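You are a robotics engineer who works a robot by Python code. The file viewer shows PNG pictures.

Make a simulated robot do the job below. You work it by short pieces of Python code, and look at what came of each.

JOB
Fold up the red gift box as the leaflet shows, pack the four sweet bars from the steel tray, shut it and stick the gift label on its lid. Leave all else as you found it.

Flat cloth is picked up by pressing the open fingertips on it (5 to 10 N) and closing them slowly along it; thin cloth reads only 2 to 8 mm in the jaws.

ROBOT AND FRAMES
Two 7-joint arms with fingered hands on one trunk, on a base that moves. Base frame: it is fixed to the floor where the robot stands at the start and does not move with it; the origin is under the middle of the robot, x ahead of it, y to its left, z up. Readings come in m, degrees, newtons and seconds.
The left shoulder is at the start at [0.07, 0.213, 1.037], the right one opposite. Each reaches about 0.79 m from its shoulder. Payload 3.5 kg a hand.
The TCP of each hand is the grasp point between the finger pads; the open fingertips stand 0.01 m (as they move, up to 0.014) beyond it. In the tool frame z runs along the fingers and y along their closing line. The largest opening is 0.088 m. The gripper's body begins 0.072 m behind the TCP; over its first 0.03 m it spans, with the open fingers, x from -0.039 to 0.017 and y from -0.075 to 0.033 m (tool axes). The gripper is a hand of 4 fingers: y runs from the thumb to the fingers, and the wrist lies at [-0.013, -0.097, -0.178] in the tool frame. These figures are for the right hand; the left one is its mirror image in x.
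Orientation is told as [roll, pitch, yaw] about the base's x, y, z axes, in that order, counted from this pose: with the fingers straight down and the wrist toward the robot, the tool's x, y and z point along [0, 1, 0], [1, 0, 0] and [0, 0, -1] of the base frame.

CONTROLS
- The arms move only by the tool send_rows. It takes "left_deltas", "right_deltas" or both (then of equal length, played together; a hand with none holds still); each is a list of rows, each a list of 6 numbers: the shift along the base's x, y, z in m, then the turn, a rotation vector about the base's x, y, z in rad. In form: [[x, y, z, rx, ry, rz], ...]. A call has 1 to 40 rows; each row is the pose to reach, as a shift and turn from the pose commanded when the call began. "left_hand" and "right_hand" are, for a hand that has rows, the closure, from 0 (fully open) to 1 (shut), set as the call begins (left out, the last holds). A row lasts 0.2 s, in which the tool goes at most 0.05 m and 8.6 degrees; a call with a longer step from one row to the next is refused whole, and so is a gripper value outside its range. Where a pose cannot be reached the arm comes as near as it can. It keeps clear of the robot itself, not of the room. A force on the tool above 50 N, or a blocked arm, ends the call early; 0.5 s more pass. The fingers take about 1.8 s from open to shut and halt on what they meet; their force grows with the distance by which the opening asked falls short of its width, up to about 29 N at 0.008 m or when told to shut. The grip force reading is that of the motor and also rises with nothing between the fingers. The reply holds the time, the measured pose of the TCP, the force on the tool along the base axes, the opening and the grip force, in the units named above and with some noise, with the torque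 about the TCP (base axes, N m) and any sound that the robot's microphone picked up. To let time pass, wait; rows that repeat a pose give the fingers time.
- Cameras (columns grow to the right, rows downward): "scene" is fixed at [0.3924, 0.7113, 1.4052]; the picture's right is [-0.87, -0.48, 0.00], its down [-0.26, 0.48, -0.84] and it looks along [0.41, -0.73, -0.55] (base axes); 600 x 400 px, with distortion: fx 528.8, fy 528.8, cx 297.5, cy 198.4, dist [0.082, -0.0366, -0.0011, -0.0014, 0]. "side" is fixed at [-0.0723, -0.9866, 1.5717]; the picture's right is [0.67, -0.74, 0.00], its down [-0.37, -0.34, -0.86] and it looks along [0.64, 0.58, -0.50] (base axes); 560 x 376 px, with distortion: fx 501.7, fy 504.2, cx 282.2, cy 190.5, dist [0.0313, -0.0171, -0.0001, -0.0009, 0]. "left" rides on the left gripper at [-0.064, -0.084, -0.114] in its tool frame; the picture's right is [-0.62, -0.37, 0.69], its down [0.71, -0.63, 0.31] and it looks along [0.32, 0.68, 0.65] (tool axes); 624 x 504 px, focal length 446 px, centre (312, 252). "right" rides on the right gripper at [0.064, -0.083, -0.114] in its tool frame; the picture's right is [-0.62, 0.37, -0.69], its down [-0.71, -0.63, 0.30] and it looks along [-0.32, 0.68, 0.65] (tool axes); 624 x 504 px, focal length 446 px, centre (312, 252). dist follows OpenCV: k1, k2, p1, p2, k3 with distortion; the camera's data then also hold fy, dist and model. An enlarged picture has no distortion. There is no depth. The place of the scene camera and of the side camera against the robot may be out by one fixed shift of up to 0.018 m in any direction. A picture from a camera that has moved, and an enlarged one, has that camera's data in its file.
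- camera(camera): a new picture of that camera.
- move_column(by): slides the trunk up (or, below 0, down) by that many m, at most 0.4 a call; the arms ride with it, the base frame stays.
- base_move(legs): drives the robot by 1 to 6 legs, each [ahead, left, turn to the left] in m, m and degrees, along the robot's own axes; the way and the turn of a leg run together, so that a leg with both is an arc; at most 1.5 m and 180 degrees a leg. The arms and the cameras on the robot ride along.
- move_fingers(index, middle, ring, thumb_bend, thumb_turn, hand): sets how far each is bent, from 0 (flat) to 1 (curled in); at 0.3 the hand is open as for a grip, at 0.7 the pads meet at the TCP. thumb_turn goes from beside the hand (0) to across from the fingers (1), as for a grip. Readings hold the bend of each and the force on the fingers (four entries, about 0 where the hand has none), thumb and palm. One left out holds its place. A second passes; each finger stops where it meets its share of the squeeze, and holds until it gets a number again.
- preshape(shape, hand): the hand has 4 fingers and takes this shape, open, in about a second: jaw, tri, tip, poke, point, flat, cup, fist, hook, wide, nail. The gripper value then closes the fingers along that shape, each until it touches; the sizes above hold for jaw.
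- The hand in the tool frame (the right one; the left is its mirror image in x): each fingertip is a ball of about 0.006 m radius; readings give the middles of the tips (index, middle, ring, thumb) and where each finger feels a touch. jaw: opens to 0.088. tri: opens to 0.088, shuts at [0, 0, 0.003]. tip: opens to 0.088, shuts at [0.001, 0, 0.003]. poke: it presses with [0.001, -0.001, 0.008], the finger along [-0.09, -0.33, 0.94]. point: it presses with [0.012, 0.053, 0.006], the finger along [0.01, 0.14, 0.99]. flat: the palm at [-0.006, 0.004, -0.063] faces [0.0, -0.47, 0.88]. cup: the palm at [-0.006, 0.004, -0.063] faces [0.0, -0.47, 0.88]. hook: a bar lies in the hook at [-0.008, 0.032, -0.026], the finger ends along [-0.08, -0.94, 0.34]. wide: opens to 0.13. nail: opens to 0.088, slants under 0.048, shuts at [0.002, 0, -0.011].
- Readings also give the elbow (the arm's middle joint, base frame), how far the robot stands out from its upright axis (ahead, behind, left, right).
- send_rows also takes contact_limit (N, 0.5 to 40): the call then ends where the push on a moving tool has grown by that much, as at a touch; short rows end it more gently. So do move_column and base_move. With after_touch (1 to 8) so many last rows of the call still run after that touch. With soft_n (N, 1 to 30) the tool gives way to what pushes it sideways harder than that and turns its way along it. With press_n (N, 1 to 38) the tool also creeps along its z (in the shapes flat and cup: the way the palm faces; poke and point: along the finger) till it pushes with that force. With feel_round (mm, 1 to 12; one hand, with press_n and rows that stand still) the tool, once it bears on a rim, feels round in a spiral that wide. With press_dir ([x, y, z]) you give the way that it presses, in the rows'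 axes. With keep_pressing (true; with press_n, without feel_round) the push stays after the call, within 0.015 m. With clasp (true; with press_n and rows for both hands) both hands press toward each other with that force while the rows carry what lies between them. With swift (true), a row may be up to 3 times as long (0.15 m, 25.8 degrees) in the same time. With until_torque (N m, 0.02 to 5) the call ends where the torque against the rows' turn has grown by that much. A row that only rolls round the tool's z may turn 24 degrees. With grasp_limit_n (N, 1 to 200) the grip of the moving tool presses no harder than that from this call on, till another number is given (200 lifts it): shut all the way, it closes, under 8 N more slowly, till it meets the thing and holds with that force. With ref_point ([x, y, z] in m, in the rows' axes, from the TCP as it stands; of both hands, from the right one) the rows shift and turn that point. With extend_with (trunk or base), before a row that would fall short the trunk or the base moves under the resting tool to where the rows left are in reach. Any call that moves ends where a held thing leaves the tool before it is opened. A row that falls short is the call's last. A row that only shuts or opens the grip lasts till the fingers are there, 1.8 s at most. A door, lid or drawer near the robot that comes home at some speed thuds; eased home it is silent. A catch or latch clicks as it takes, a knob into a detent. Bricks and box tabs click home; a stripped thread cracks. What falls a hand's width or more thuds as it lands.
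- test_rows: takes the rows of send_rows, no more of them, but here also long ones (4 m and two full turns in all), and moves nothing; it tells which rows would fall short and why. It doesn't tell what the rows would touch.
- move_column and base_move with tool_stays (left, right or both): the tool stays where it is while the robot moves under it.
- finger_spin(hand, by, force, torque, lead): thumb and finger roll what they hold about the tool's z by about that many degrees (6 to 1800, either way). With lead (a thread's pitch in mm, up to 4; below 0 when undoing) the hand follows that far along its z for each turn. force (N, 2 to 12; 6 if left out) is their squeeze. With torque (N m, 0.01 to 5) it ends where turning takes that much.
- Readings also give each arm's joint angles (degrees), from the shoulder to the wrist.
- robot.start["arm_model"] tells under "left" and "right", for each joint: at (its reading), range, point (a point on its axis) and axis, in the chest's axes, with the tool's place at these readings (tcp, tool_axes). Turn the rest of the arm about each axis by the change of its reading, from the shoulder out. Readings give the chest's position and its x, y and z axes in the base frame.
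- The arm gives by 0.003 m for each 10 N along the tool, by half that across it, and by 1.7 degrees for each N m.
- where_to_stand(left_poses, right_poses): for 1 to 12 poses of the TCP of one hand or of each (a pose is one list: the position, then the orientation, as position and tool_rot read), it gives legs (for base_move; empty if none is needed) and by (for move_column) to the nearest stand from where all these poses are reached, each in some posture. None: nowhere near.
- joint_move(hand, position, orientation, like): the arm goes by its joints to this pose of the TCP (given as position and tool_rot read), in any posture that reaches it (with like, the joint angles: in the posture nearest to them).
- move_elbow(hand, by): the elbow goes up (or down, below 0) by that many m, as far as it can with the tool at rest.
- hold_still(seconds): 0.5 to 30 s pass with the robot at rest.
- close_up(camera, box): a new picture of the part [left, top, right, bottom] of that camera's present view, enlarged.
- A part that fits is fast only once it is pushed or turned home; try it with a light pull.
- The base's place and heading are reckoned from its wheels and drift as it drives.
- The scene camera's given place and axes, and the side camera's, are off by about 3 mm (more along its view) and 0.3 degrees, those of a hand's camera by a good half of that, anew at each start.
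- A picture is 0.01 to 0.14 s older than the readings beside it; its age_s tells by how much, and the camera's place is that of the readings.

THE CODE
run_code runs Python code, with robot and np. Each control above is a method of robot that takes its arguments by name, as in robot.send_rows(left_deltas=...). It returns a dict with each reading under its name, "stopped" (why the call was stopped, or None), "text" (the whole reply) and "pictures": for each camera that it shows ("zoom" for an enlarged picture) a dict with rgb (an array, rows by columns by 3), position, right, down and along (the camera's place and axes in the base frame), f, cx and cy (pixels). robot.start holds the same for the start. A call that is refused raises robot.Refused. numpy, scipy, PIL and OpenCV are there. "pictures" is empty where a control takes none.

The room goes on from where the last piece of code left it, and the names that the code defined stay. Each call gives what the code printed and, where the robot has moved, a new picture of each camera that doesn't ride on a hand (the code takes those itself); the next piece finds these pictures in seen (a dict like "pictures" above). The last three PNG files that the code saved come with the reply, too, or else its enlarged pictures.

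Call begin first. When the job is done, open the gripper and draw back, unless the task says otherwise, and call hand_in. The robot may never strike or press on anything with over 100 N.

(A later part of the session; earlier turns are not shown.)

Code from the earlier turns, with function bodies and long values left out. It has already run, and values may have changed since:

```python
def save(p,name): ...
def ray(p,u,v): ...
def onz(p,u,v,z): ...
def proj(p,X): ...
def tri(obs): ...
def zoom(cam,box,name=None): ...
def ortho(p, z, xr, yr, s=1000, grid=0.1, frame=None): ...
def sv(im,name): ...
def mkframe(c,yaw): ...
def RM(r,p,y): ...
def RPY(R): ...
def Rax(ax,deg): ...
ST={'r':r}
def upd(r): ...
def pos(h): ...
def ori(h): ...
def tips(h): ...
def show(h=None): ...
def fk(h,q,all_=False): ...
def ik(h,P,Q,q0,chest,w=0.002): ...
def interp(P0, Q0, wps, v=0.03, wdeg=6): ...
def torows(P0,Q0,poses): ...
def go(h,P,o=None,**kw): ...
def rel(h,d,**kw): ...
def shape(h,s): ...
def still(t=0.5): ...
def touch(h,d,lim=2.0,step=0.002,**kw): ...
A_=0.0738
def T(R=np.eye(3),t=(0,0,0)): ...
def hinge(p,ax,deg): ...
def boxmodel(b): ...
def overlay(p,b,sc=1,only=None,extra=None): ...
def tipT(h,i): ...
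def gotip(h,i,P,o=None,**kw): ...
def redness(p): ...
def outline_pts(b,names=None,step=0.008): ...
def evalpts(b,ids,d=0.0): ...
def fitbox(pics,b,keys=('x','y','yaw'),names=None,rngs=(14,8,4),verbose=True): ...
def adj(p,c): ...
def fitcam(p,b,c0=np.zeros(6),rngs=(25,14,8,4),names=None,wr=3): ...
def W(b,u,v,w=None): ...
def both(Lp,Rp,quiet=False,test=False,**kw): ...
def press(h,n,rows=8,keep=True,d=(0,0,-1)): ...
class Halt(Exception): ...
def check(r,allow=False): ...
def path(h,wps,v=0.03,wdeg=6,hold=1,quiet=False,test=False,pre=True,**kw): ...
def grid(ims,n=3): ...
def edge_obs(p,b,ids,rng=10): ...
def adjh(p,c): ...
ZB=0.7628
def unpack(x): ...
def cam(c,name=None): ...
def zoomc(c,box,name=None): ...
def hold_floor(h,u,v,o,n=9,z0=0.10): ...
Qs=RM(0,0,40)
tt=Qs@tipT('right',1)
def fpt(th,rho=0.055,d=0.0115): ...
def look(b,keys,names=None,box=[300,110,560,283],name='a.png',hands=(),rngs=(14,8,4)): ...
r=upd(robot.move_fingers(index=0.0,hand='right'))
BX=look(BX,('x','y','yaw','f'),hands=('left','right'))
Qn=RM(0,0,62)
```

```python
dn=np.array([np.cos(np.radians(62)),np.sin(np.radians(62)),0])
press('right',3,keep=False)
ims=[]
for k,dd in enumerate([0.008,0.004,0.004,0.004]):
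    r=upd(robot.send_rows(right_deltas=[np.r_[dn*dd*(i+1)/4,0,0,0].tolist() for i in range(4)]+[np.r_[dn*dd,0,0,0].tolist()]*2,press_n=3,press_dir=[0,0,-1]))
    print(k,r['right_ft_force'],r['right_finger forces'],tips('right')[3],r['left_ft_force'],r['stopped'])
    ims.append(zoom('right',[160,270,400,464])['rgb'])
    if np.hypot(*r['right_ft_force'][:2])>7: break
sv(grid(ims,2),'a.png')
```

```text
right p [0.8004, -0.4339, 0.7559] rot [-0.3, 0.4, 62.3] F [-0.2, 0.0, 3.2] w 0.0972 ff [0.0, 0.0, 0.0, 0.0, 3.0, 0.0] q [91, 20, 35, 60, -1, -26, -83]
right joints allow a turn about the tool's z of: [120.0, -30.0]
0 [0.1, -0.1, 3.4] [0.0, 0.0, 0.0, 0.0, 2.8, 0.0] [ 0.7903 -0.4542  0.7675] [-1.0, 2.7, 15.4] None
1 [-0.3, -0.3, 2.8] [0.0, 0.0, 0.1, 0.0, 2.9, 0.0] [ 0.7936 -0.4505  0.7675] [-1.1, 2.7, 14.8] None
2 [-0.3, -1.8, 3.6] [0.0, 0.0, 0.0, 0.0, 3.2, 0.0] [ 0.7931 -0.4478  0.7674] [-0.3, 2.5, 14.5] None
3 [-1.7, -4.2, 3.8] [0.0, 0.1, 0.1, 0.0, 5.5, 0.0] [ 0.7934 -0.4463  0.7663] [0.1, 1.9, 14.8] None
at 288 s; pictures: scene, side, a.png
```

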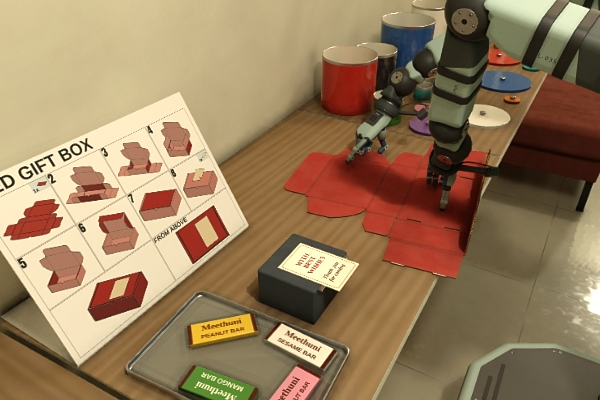

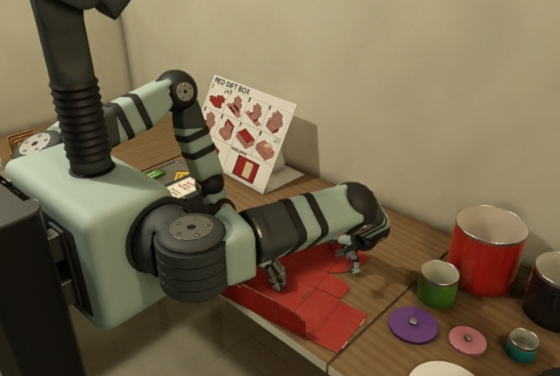

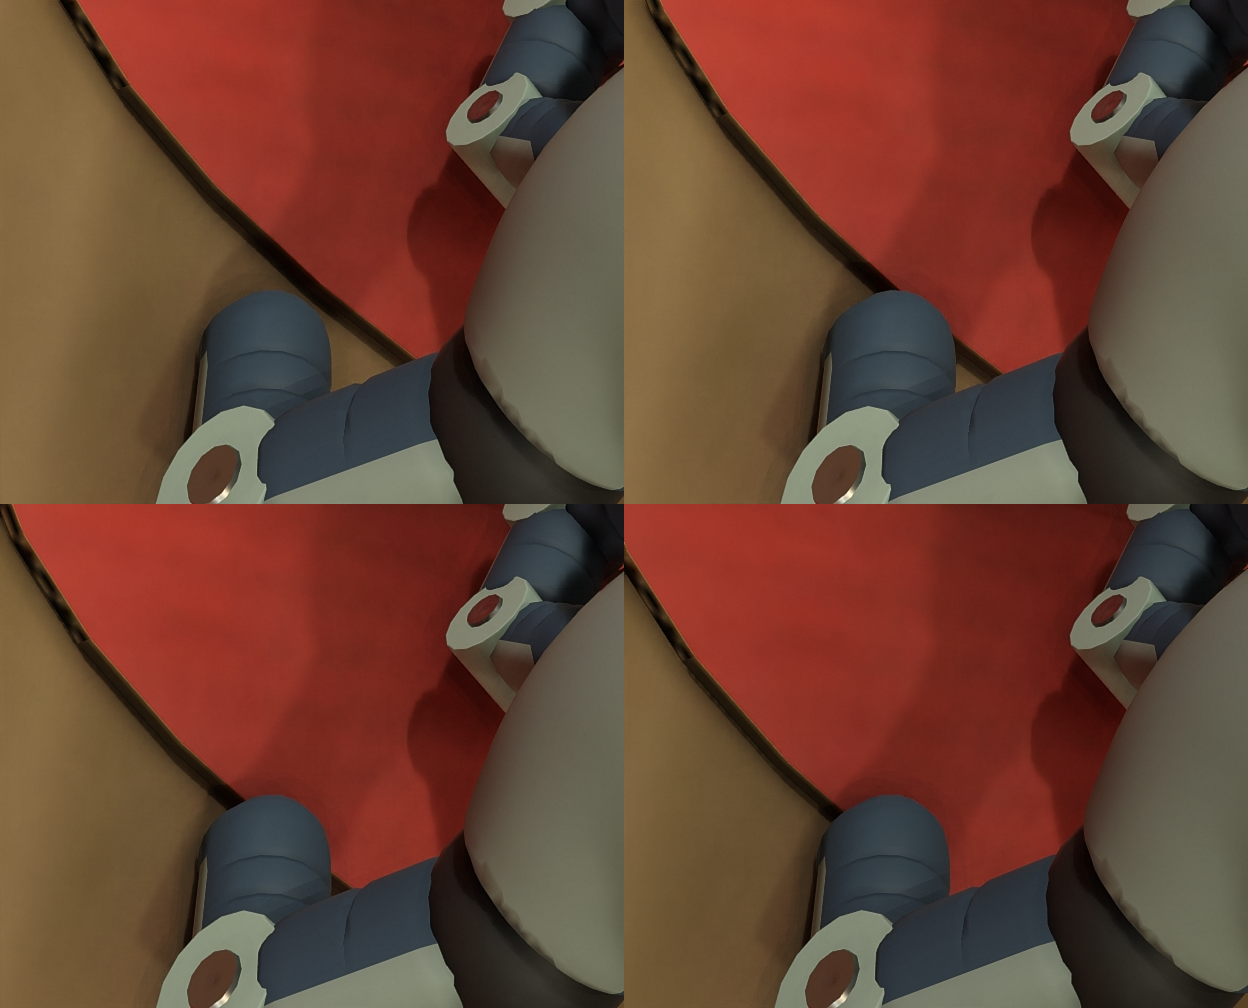

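```python
ims=[]
for k,dd in enumerate([0.003,0.005]):
    r=upd(robot.send_rows(right_deltas=[[0,0,dd*(i+1)/4,0,0,0] for i in range(4)]+[[0,0,dd,0,0,0]]*2))
    print(k,r['right_ft_force'],r['right_finger forces'],tips('right')[3],r['left_ft_force'],r['stopped'])
    ims.append(zoom('right',[160,270,400,464])['rgb'])
sv(grid(ims,2),'b.png'); zoom('side',[320,235,390,282],'a.png');
```

```text
0 [-0.8, -2.2, 0.1] [0.0, 0.1, 0.1, 0.1, 3.6, 0.0] [ 0.7933 -0.4457  0.7688] [-1.3, 2.6, 15.5] None
1 [-0.4, 0.4, 0.6] [0.1, 0.1, 0.1, 0.1, 0.0, 0.0] [ 0.7951 -0.4432  0.7747] [-1.4, 2.2, 14.9] None
at 293 s; pictures: scene, side, b.png, a.png
```

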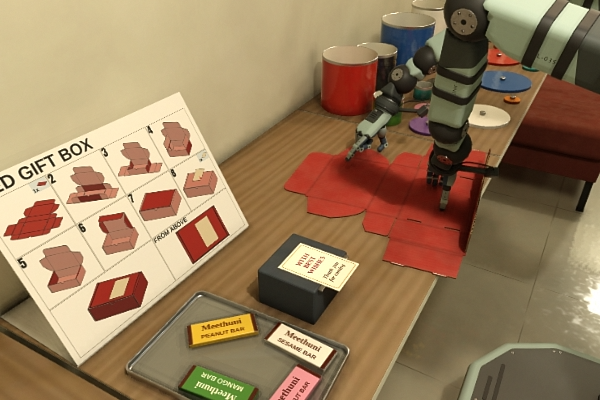

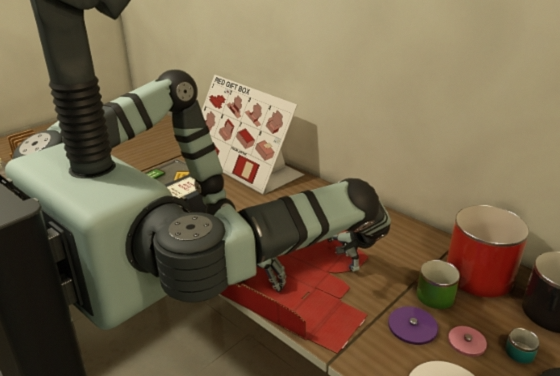

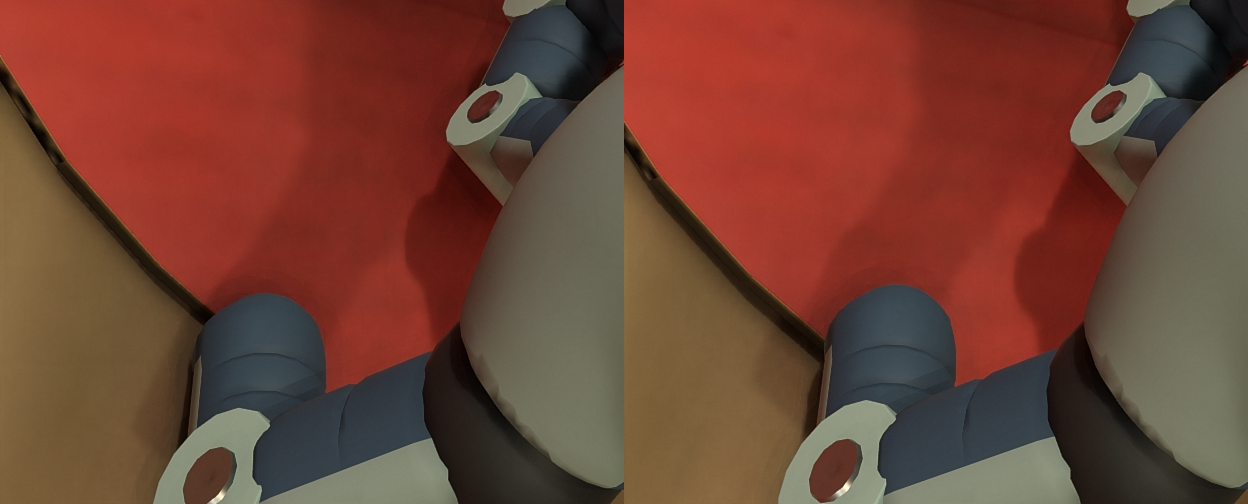

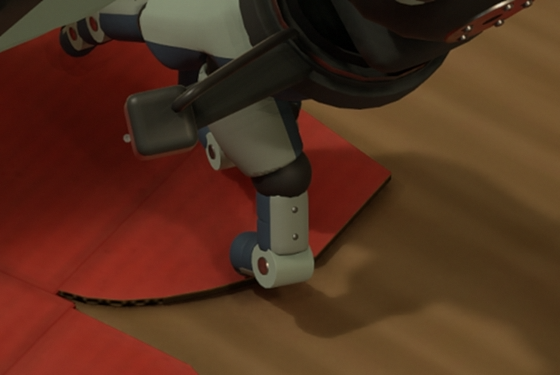

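```python
rel('right',(-0.02,-0.04,0.09),quiet=True); shape('right','flat'); upd(robot.send_rows(right_deltas=[[0]*6]*2,right_hand=0))
go('right',(0.68,-0.58,0.87),(0,0,55),quiet=True)
rel('left',(0,0,0.11),quiet=True)
BX=look(BX,('x','y','yaw','f'),hands=('left','right'))
yw=BX['yaw']
pg=W(BX,-A_-0.001,-0.065,0.045)
path('left',[(pg+[0,0,0.07],RM(0,0,yw)),(pg,None),(pg+[0,0,0.07],RM(-8,5,0))],test=True)
```

```text
fit {'x': 0.5937, 'y': -0.3132, 'yaw': 6.3698, 'f': 88.1304} n [211, 68, 59] med 0.53
left hand would fall short: row 12, 13, 14, 15, 16, 17 (row 12: the arm would meet the robot's body; short by 0.004 m and 3.0 degrees; another posture of the arm reaches the last pose; with extend_with the robot looks for a place from which the rows are in reach)
at 302 s; pictures: scene, side, a.png, b.png
```

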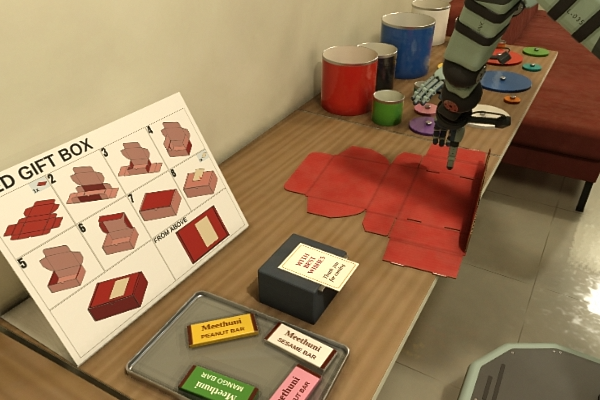

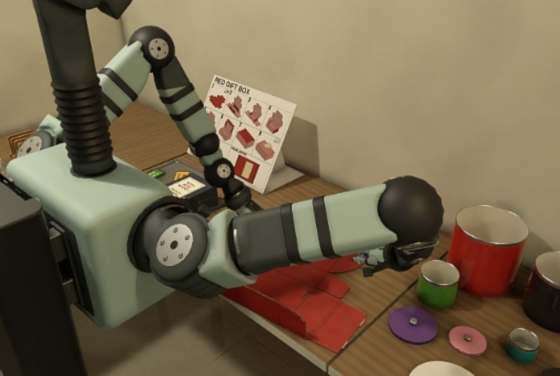

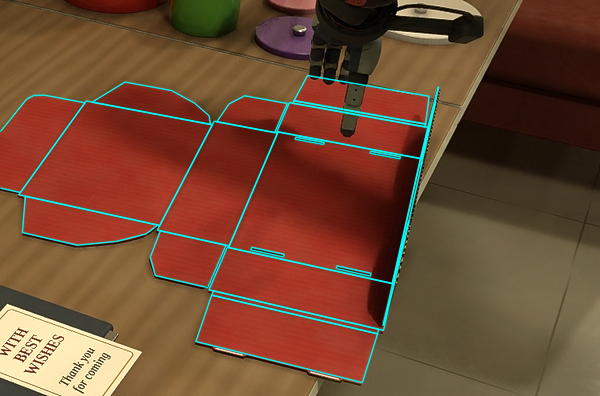

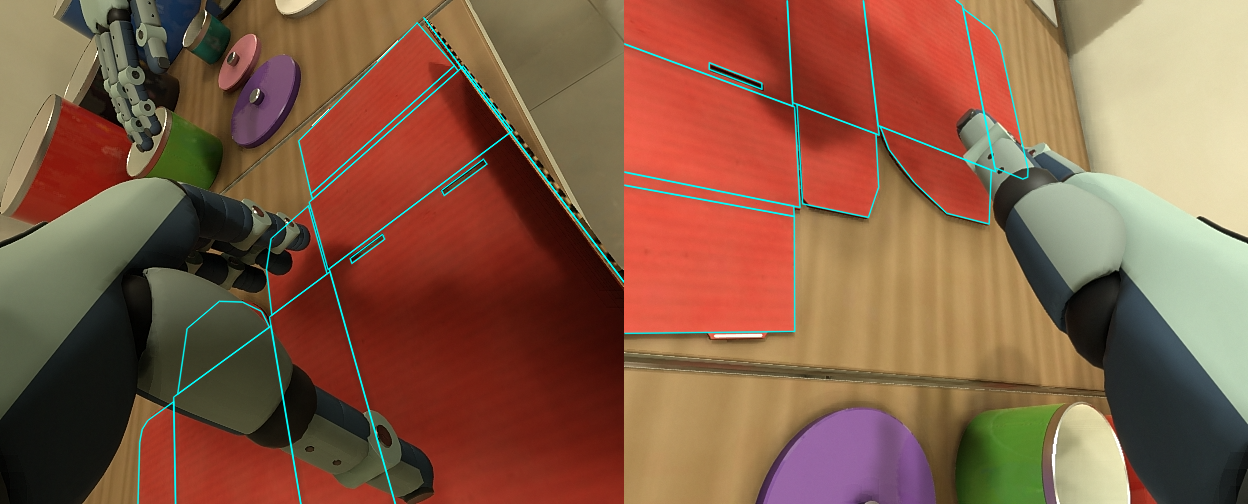

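```python
r=upd(robot.base_move(legs=[[-0.07,-0.07,0]])); print(r['robot x, y, heading'],r['stopped'])
for roll in (0,-15,-30):
    path('left',[(pg+[0,0,0.07],RM(roll,0,yw)),(pg,None),(pg+[-0.02,0,0],RM(roll,0,0)),(pg+[-0.02,0,0.07],RM(roll-8,5,0))],test=True)
TG=dict(x=0.578,y=-0.306,yaw=0)
def bpt(b,th,rho,v,d=0.009):
    t=np.radians(th); return W(b,A_+rho*np.cos(t)+d*np.sin(t),v,0.0015+rho*np.sin(t)-d*np.cos(t))
tm=tipT('right',1); print(ST['r']['right_fingertips'])
wp=[]
for th,y_ in [(8,55),(25,60),(45,75),(70,90),(95,90)]:
    Q=RM(0,-8,y_); wp.append((bpt(TG,th,0.135,-0.13)-Q@tm,Q))
path('right',wp,test=True)
```

```text
[0.1269, -0.369, -0.0] None
every row is in reach
every row is in reach
every row is in reach
[[0.0102, 0.0797, -0.022], [-0.0094, 0.0893, -0.0162], [-0.0266, 0.0817, -0.0199], [0.034, 0.0476, -0.0411]]
every row is in reach
at 304 s; pictures: scene, side
```

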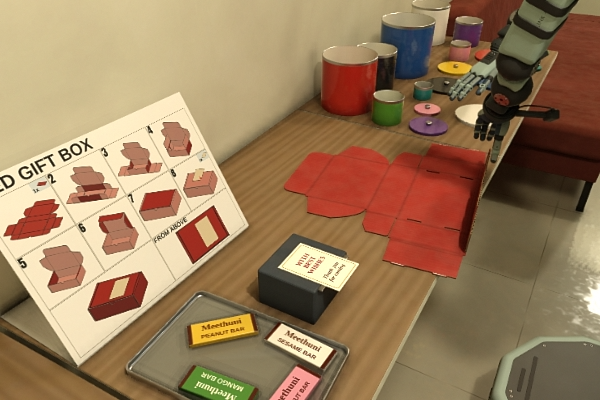

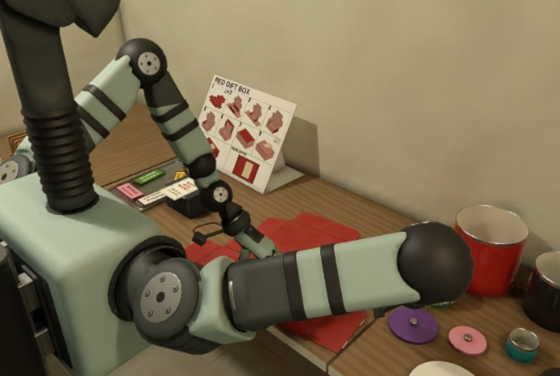

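```python
go('right',(0.68,-0.58,0.87),(0,0,55),quiet=True)
go('left',pg+[0,0.03,0.09],(0,0,yw-20),quiet=True); still()
PL=cam('left');PR=cam('right');z=zoomc('scene',[300,110,560,283])
b1=fitbox([PL,PR],BX,('x','y','yaw')); b2=fitbox([z],BX,('x','y','yaw'))
BX=b1; yw=BX['yaw']; pg=W(BX,-A_-0.0015,-0.065,0.045)
go('left',pg+[0,0,0.06],(0,0,yw),quiet=True,left_hand=0.55)
go('left',pg,(0,0,yw),v=0.015)
cam('left','a.png')
r=upd(robot.send_rows(left_deltas=[[0]*6]*6,left_hand=1,grasp_limit_n=16)); show('left'); print(r['left_grasp_force'],tips('left'))
look(BX,(),name='c.png',hands=('left','right'));
```

```text
fit {'x': 0.594, 'y': -0.3137, 'yaw': 6.3591} n [106, 60] med 0.45
fit {'x': 0.5929, 'y': -0.312, 'yaw': 6.1646} n [210] med 0.41
left p [0.527, -0.3845, 0.8041] rot [0.1, 0.0, 6.3] F [0.3, 0.4, -0.6] w 0.0401 ff [0.1, 0.1, 0.1, 0.0, 0.1, 0.0] q [107, -18, 50, 112, 69, 27, 47]
left joints allow a turn about the tool's z of: [190.0, -30.0]
left p [0.5268, -0.3845, 0.8029] rot [0.0, 0.1, 6.2] F [0.4, -0.2, 0.1] w 0.0 ff [9.4, 3.2, 2.3, 0.0, 15.0, 0.0] q [107, -18, 50, 112, 68, 27, 46]
left joints allow a turn about the tool's z of: [190.0, -30.0]
16.1 [[ 0.5287 -0.3892  0.8004]
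 [ 0.527  -0.3761  0.7995]
 [ 0.5263 -0.3615  0.8035]
 [ 0.5174 -0.3853  0.8004]]
at 314 s; pictures: scene, side, a.png, c.png, b.png
```

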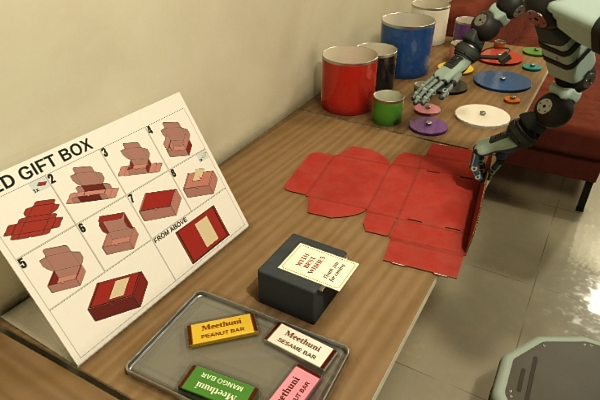

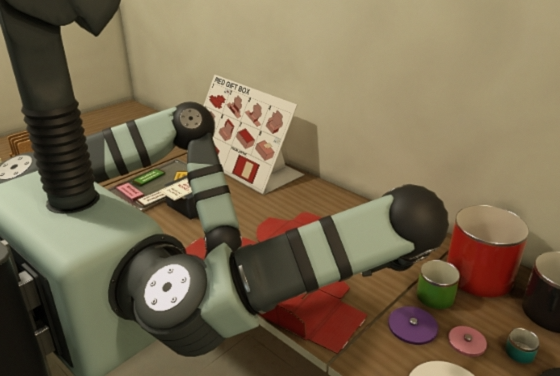

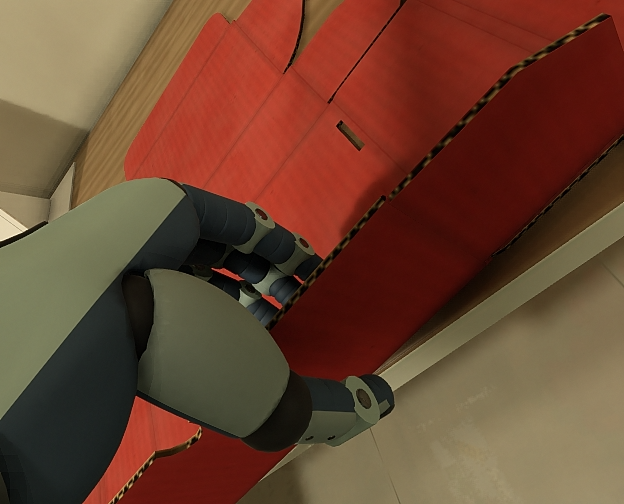

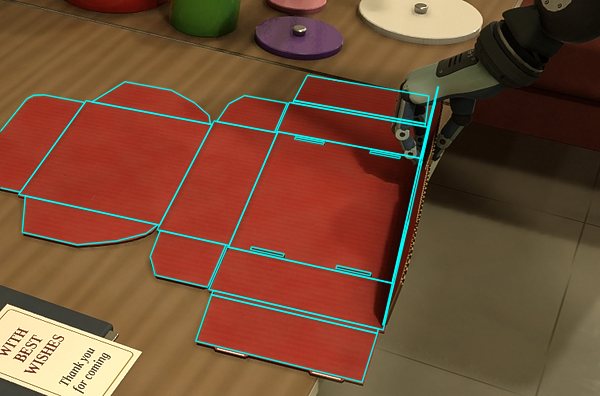

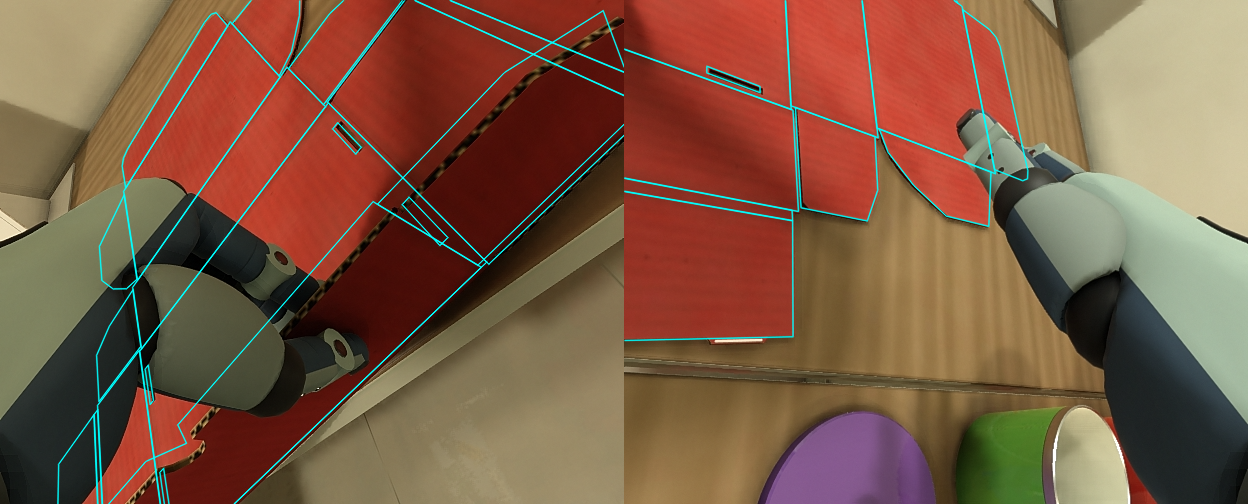

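```python
def Tb(b): return T(Rax((0,0,1),b['yaw']),(b['x'],b['y'],0))
def apply(M,P,Q): return M[:3,:3]@P+M[:3,3], M[:3,:3]@Q
M=Tb(TG)@np.linalg.inv(Tb(BX))
path('left',[apply(M,pos('left'),ori('left'))],v=0.004,wdeg=1)
BX=look(dict(BX,**TG),('x','y','yaw'),hands=('right',),name='c.png')
Qr=RM(0,-8,55); dn=np.array([np.cos(np.radians(55)),np.sin(np.radians(55)),0])
pin=W(BX,0.203,-0.135,0.0095)
gotip('right',1,pin-dn*0.045+[0,0,0.03],Qr,quiet=True); gotip('right',1,pin-dn*0.045,Qr,v=0.008); print(tips('right'))
P_g,Q_g=pos('left'),ori('left')
a0=W(BX,0.07,0.265,0); ax=W(BX,0.35,0.09,0)-a0
Mt=lambda d: hinge(a0,ax,d)
print(apply(Mt(-10),P_g,Q_g)[0])
path('left',[apply(Mt(-d),P_g,Q_g) for d in (3,6,9,11)],v=0.008)
look(BX,(),hands=('right',),name='a.png');
```

```text
left p [0.5035, -0.3696, 0.8043] rot [0.0, -0.3, 0.1] F [1.0, 0.4, 1.0] w 0.0 ff [11.3, 2.9, 1.5, 0.0, 15.0, 0.1] q [108, -17, 49, 120, 68, 34, 48]
left joints allow a turn about the tool's z of: [180.0, -20.0]
fit {'x': 0.5727, 'y': -0.3012, 'yaw': 2.8237} n [201, 38] med 0.92
right p [0.6998, -0.5285, 0.7402] rot [0.2, -7.8, 55.3] F [0.0, 0.1, -0.2] w 0.0806 ff [0.0, 0.0, 0.0, 0.0, 0.0, 0.0] q [90, 31, 34, 73, -11, -14, -84]
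right joints allow a turn about the tool's z of: [140.0, -60.0]
[[ 0.7347 -0.4603  0.7728]
 [ 0.7567 -0.4629  0.7683]
 [ 0.7663 -0.4793  0.7709]
 [ 0.6956 -0.4751  0.7875]]
[ 0.5097 -0.3584  0.8654]
left p [0.5115, -0.3576, 0.8707] rot [-9.7, 4.9, -0.6] F [0.7, 0.7, 0.0] w 0.0 ff [9.7, 3.3, 1.7, 0.1, 14.5, 0.0] q [118, 4, 55, 131, 57, 30, 34]
left joints allow a turn about the tool's z of: [200.0, -200.0]
at 323 s; pictures: scene, side, c.png, a.png, b.png
```

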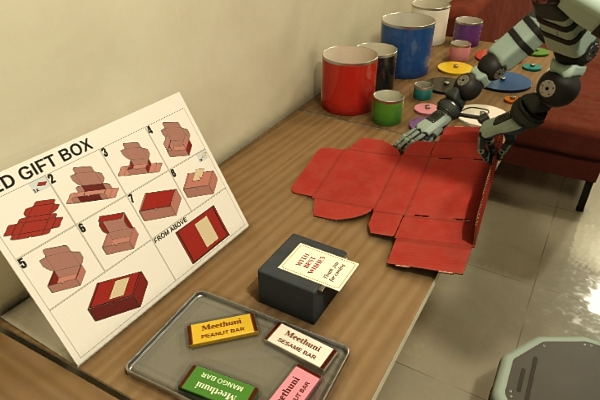

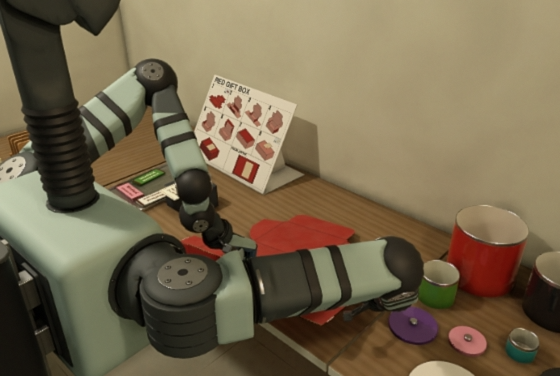

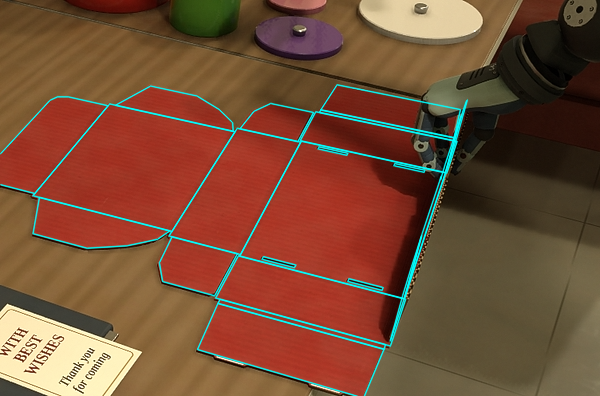

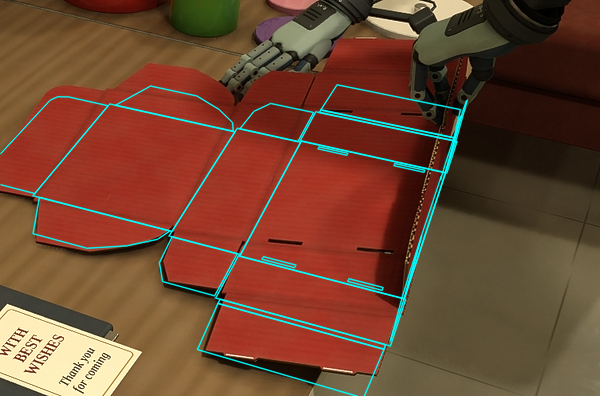

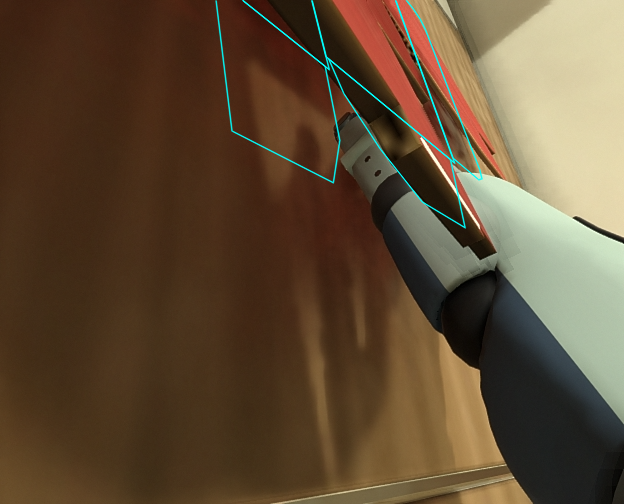

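```python
still(); show()
z=zoomc('scene',[350,110,480,196],'a.png'); zd=zoomc('side',[240,200,440,334],'b.png'); cam('left','c.png')
print(tips('right'), proj(z,tips('right')))
```

```text
left p [0.5114, -0.3575, 0.8707] rot [-9.7, 4.9, -0.6] F [-0.3, 0.3, -0.3] w 0.0 ff [9.6, 3.3, 1.6, 0.1, 14.7, 0.1] q [118, 4, 55, 131, 57, 30, 34]
right p [0.6999, -0.5285, 0.7403] rot [0.2, -7.8, 55.3] F [0.2, 1.2, -0.1] w 0.0806 ff [0.0, 0.0, 0.0, 0.1, 0.0, 0.0] q [90, 31, 34, 73, -11, -14, -84]
[[ 0.7348 -0.4603  0.7729]
 [ 0.7568 -0.4629  0.7684]
 [ 0.7664 -0.4793  0.771 ]
 [ 0.6953 -0.4748  0.7854]] [[247.0404 191.6183]
 [209.9781 187.8535]
 [204.1713 167.7377]
 [327.6301 176.6557]]
at 323 s; pictures: scene, side, a.png, b.png, c.png
```

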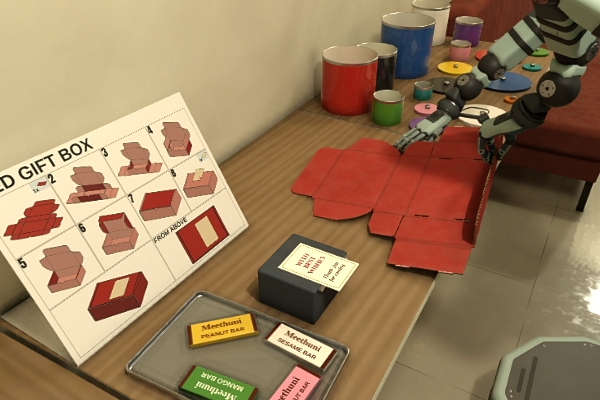

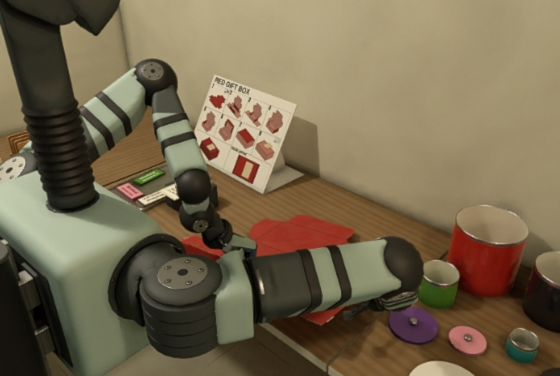

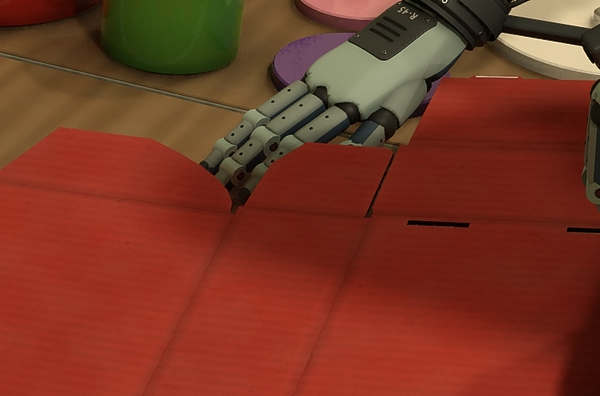

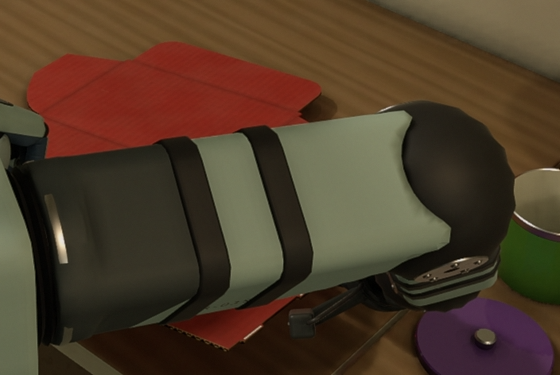

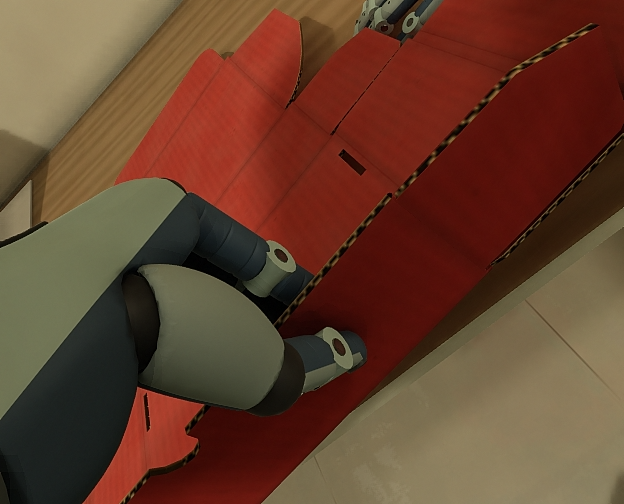

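```python
PL=cam('left')
print(tri([(PL,275,9),(z,58,127)]),tri([(PL,300,22),(z,152,138)]),tri([(PL,364,28),(z,304,144)]))
S=cam('scene');D=cam('side')
print('green top',tri([(S,388,95),(D,439,269)]),'red top',tri([(S,350,53),(D,492,225)]),'purple knob',tri([(S,428,121),(D,414,321)]))
print('disp',tri([(S,358,262),(D,168,192)]))
```

```text
(array([ 0.8414, -0.4426,  0.7948]), [0.00026525237402389313, 0.00026525237402389036]) (array([ 0.7876, -0.4465,  0.7992]), [0.0002417141674612744, 0.00024171416746161982]) (array([ 0.7091, -0.468 ,  0.8057]), [0.0005418389843056363, 0.0005418389843057262])
green top (array([ 0.8496, -0.6407,  0.8378]), [0.001053293616158755, 0.0010532936161584943]) red top (array([ 0.9908, -0.6926,  0.9157]), [0.0031215093979421174, 0.0031215093979420484]) purple knob (array([ 0.7292, -0.6537,  0.7765]), [0.0018937359525474022, 0.0018937359525471012])
disp (array([0.6334, 0.0828, 0.8557]), [0.0005813645356461119, 0.0005813645356461318])
at 323 s; pictures: none, as the robot has not moved
```

```python
Qr=RM(0,-8,66); tm=tipT('right',1)
path('right',[(np.array([0.783,-0.472,0.7695])-Qr@tm,Qr),(np.array([0.805,-0.424,0.7695])-Qr@tm,Qr)],v=0.006,wdeg=2); print(tips('right'))
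zoomc('scene',[350,110,480,196],'a.png')
path('left',[apply(Mt(-d),P_g,Q_g) for d in (9,6,3,0.3)],v=0.006)
show('right')
look(BX,(),hands=('left','right'),name='c.png');
```

```text
right p [0.7629, -0.5008, 0.7415] rot [-0.2, -8.1, 65.5] F [0.2, 0.5, 0.6] w 0.0806 ff [0.0, 0.0, 0.1, 0.0, 0.0, 0.0] q [78, 16, 40, 36, -13, -39, -82]
right joints allow a turn about the tool's z of: [120.0, -10.0]
[[ 0.785  -0.4276  0.7745]
 [ 0.8071 -0.4263  0.7702]
 [ 0.8194 -0.4408  0.7728]
 [ 0.7485 -0.4489  0.7865]]
left p [0.503, -0.3701, 0.8069] rot [-0.3, -0.1, 0.5] F [0.7, -0.5, 1.0] w 0.0 ff [13.8, 2.0, 1.1, 0.0, 16.8, 0.0] q [109, -17, 49, 121, 68, 33, 48]
left joints allow a turn about the tool's z of: [180.0, -20.0]
right p [0.7623, -0.4995, 0.7409] rot [-0.2, -8.1, 65.6] F [0.2, -1.3, -1.5] w 0.0806 ff [0.6, 0.0, 0.0, 0.0, 0.0, 0.1] q [78, 16, 40, 36, -13, -39, -82]
left joints allow a turn about the tool's z of: [180.0, -20.0]
at 331 s; pictures: scene, side, a.png, c.png, b.png
```

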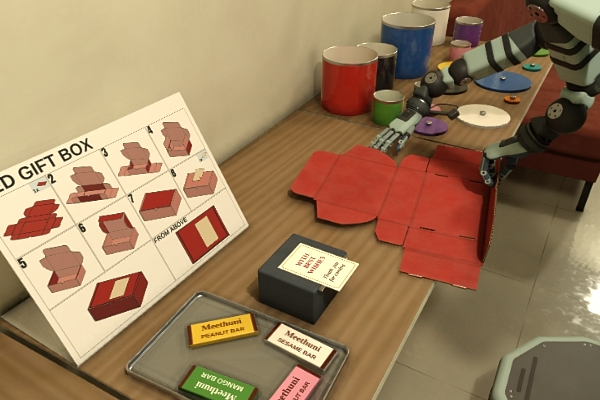

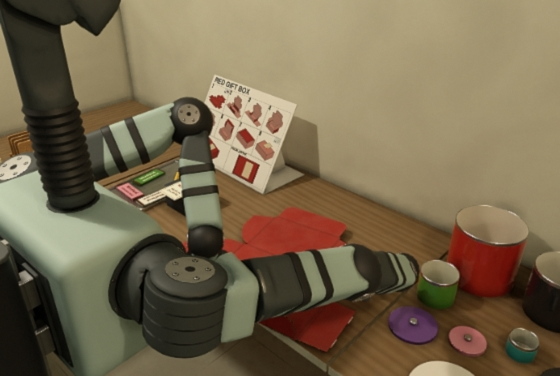

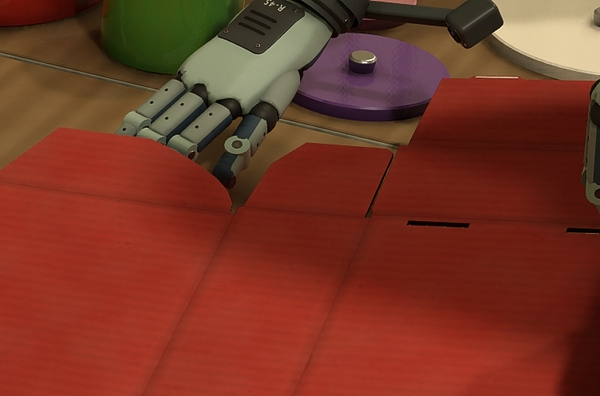

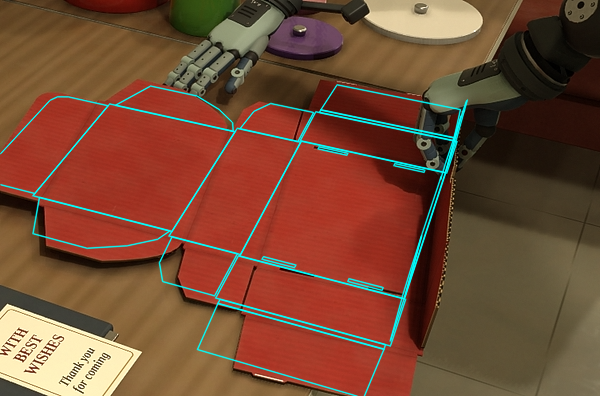

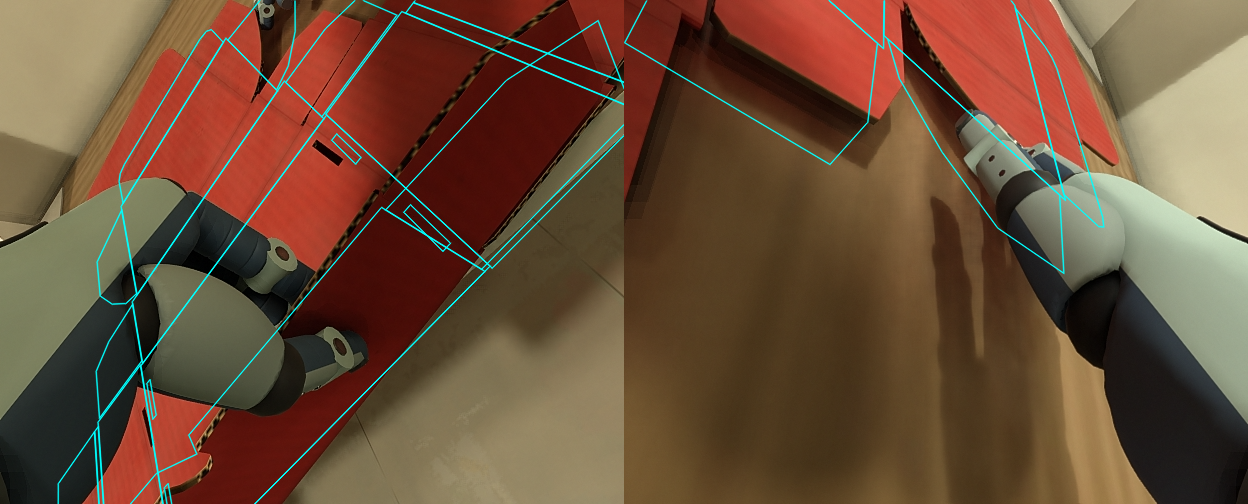

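```python
b=look(dict(BX,x=0.562,y=-0.285,yaw=9,b=5),('x','y','yaw','b'),name='c.png',rngs=(20,14,8,4))
z=zoomc('scene',[350,110,450,176]); sv(overlay(z,b,extra=tips('right')),'a.png')
PL=cam('left'); sv(overlay(PL,b,extra=tips('right')),'b.png')
```

```text
fit {'x': 0.5646, 'y': -0.2964, 'yaw': 8.6748, 'b': 5.3996} n [125] med 1.12
at 331 s; pictures: c.png, a.png, b.png
```

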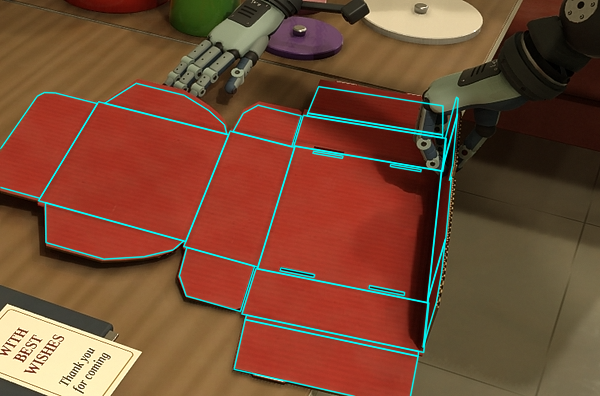

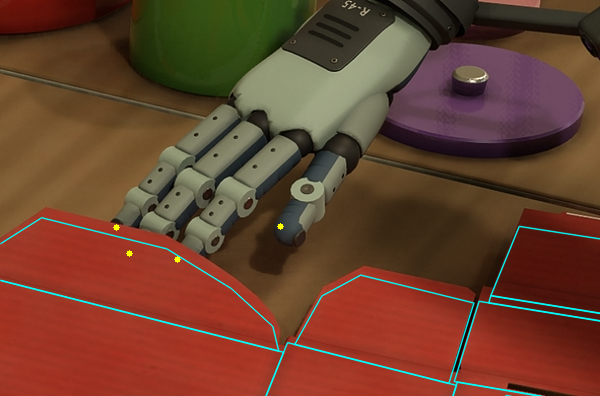

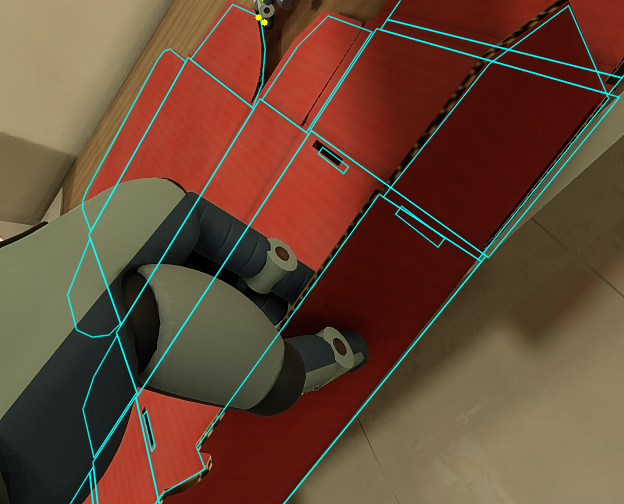

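```python
path('left',[apply(Mt(-d),P_g,Q_g) for d in (3,6,9)],v=0.008,quiet=True)
rel('right',(-0.004,0.024,-0.001),v=0.006)
Pl,Ql=apply(Mt(0),P_g,Q_g)
path('left',[apply(Mt(-6),P_g,Q_g),apply(Mt(-3),P_g,Q_g),(Pl+[0,0,-0.002],Ql)],v=0.008,quiet=True)
zoomc('scene',[350,110,450,176],'a.png'); show()
upd(robot.send_rows(left_deltas=[[0]*6]*3,left_hand=0.55))
zoomc('scene',[350,110,450,176],'b.png'); show()
b=look(b,('x','y','yaw','b'),name='c.png',rngs=(20,14,8,4))
```

```text
right p [0.757, -0.4755, 0.7404] rot [-0.2, -8.1, 65.6] F [-0.3, 0.3, 0.3] w 0.0806 ff [0.0, 0.0, 0.0, 0.0, 0.0, 0.0] q [80, 15, 38, 41, -12, -35, -82]
right joints allow a turn about the tool's z of: [120.0, -10.0]
left p [0.5041, -0.3688, 0.8031] rot [-0.5, -0.1, 0.1] F [-0.2, 0.0, 0.1] w 0.0 ff [11.7, 1.8, 1.5, 0.0, 14.9, 0.1] q [108, -17, 48, 120, 67, 34, 47]
right p [0.7578, -0.4754, 0.74] rot [-0.2, -8.1, 65.6] F [0.1, 0.4, -1.0] w 0.0806 ff [0.1, 0.4, 0.0, 0.0, 0.1, 0.0] q [80, 15, 38, 41, -12, -35, -82]
left joints allow a turn about the tool's z of: [20.0, -30.0]
left p [0.5039, -0.3684, 0.8026] rot [-0.1, -0.6, 0.0] F [-0.2, 0.6, 0.8] w 0.0392 ff [0.1, 0.1, 0.0, 0.0, 0.0, 0.0] q [108, -17, 48, 120, 67, 34, 48]
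right p [0.7578, -0.4752, 0.7403] rot [-0.2, -8.2, 65.6] F [-0.2, 0.5, 0.6] w 0.0806 ff [0.0, 0.0, 0.0, 0.0, 0.0, 0.0] q [80, 15, 39, 41, -12, -35, -82]
left joints allow a turn about the tool's z of: [20.0, -30.0]
fit {'x': 0.5569, 'y': -0.2876, 'yaw': 10.5688, 'b': 5.4269} n [61] med 1.07
at 339 s; pictures: scene, side, a.png, b.png, c.png
```

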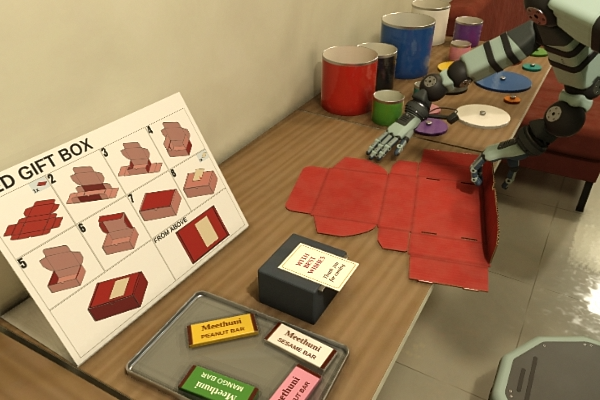

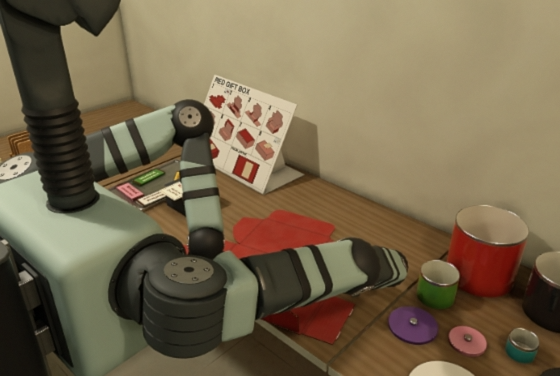

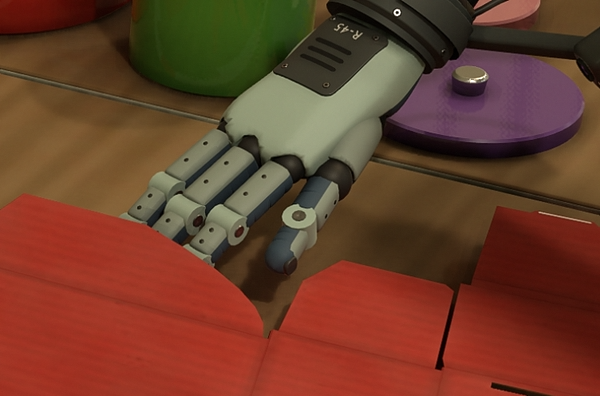

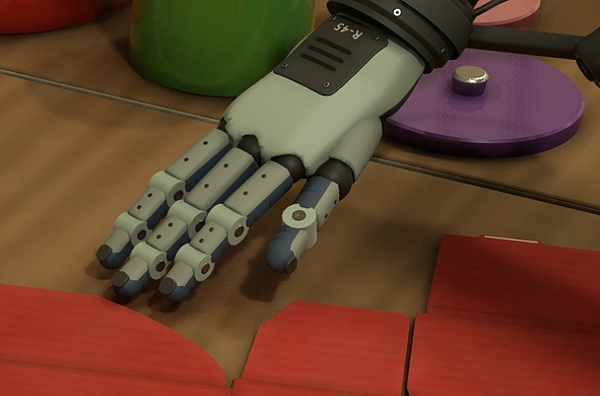

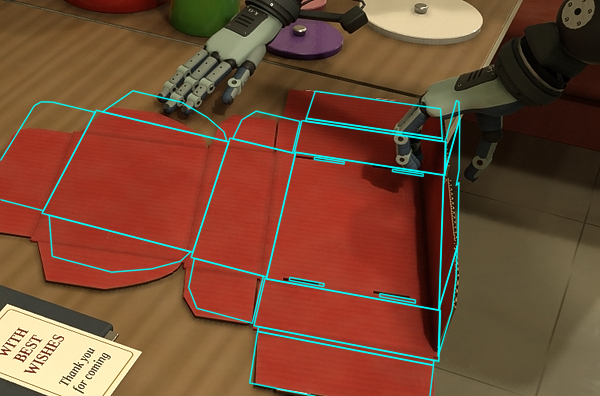

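```python
rel('right',(-0.03,-0.05,0.09),quiet=True)
rel('left',(0,0,0.07),quiet=True)
still()
BX=look(dict(x=0.56,y=-0.285,yaw=14,z=ZB,f=85),('x','y','yaw','f'),name='c.png',rngs=(25,14,8,4),hands=('left','right'))
```

```text
fit {'x': 0.5685, 'y': -0.2878, 'yaw': 14.1659, 'f': 87.0587} n [171, 115, 36] med 0.71
at 342 s; pictures: scene, side, c.png, b.png
```

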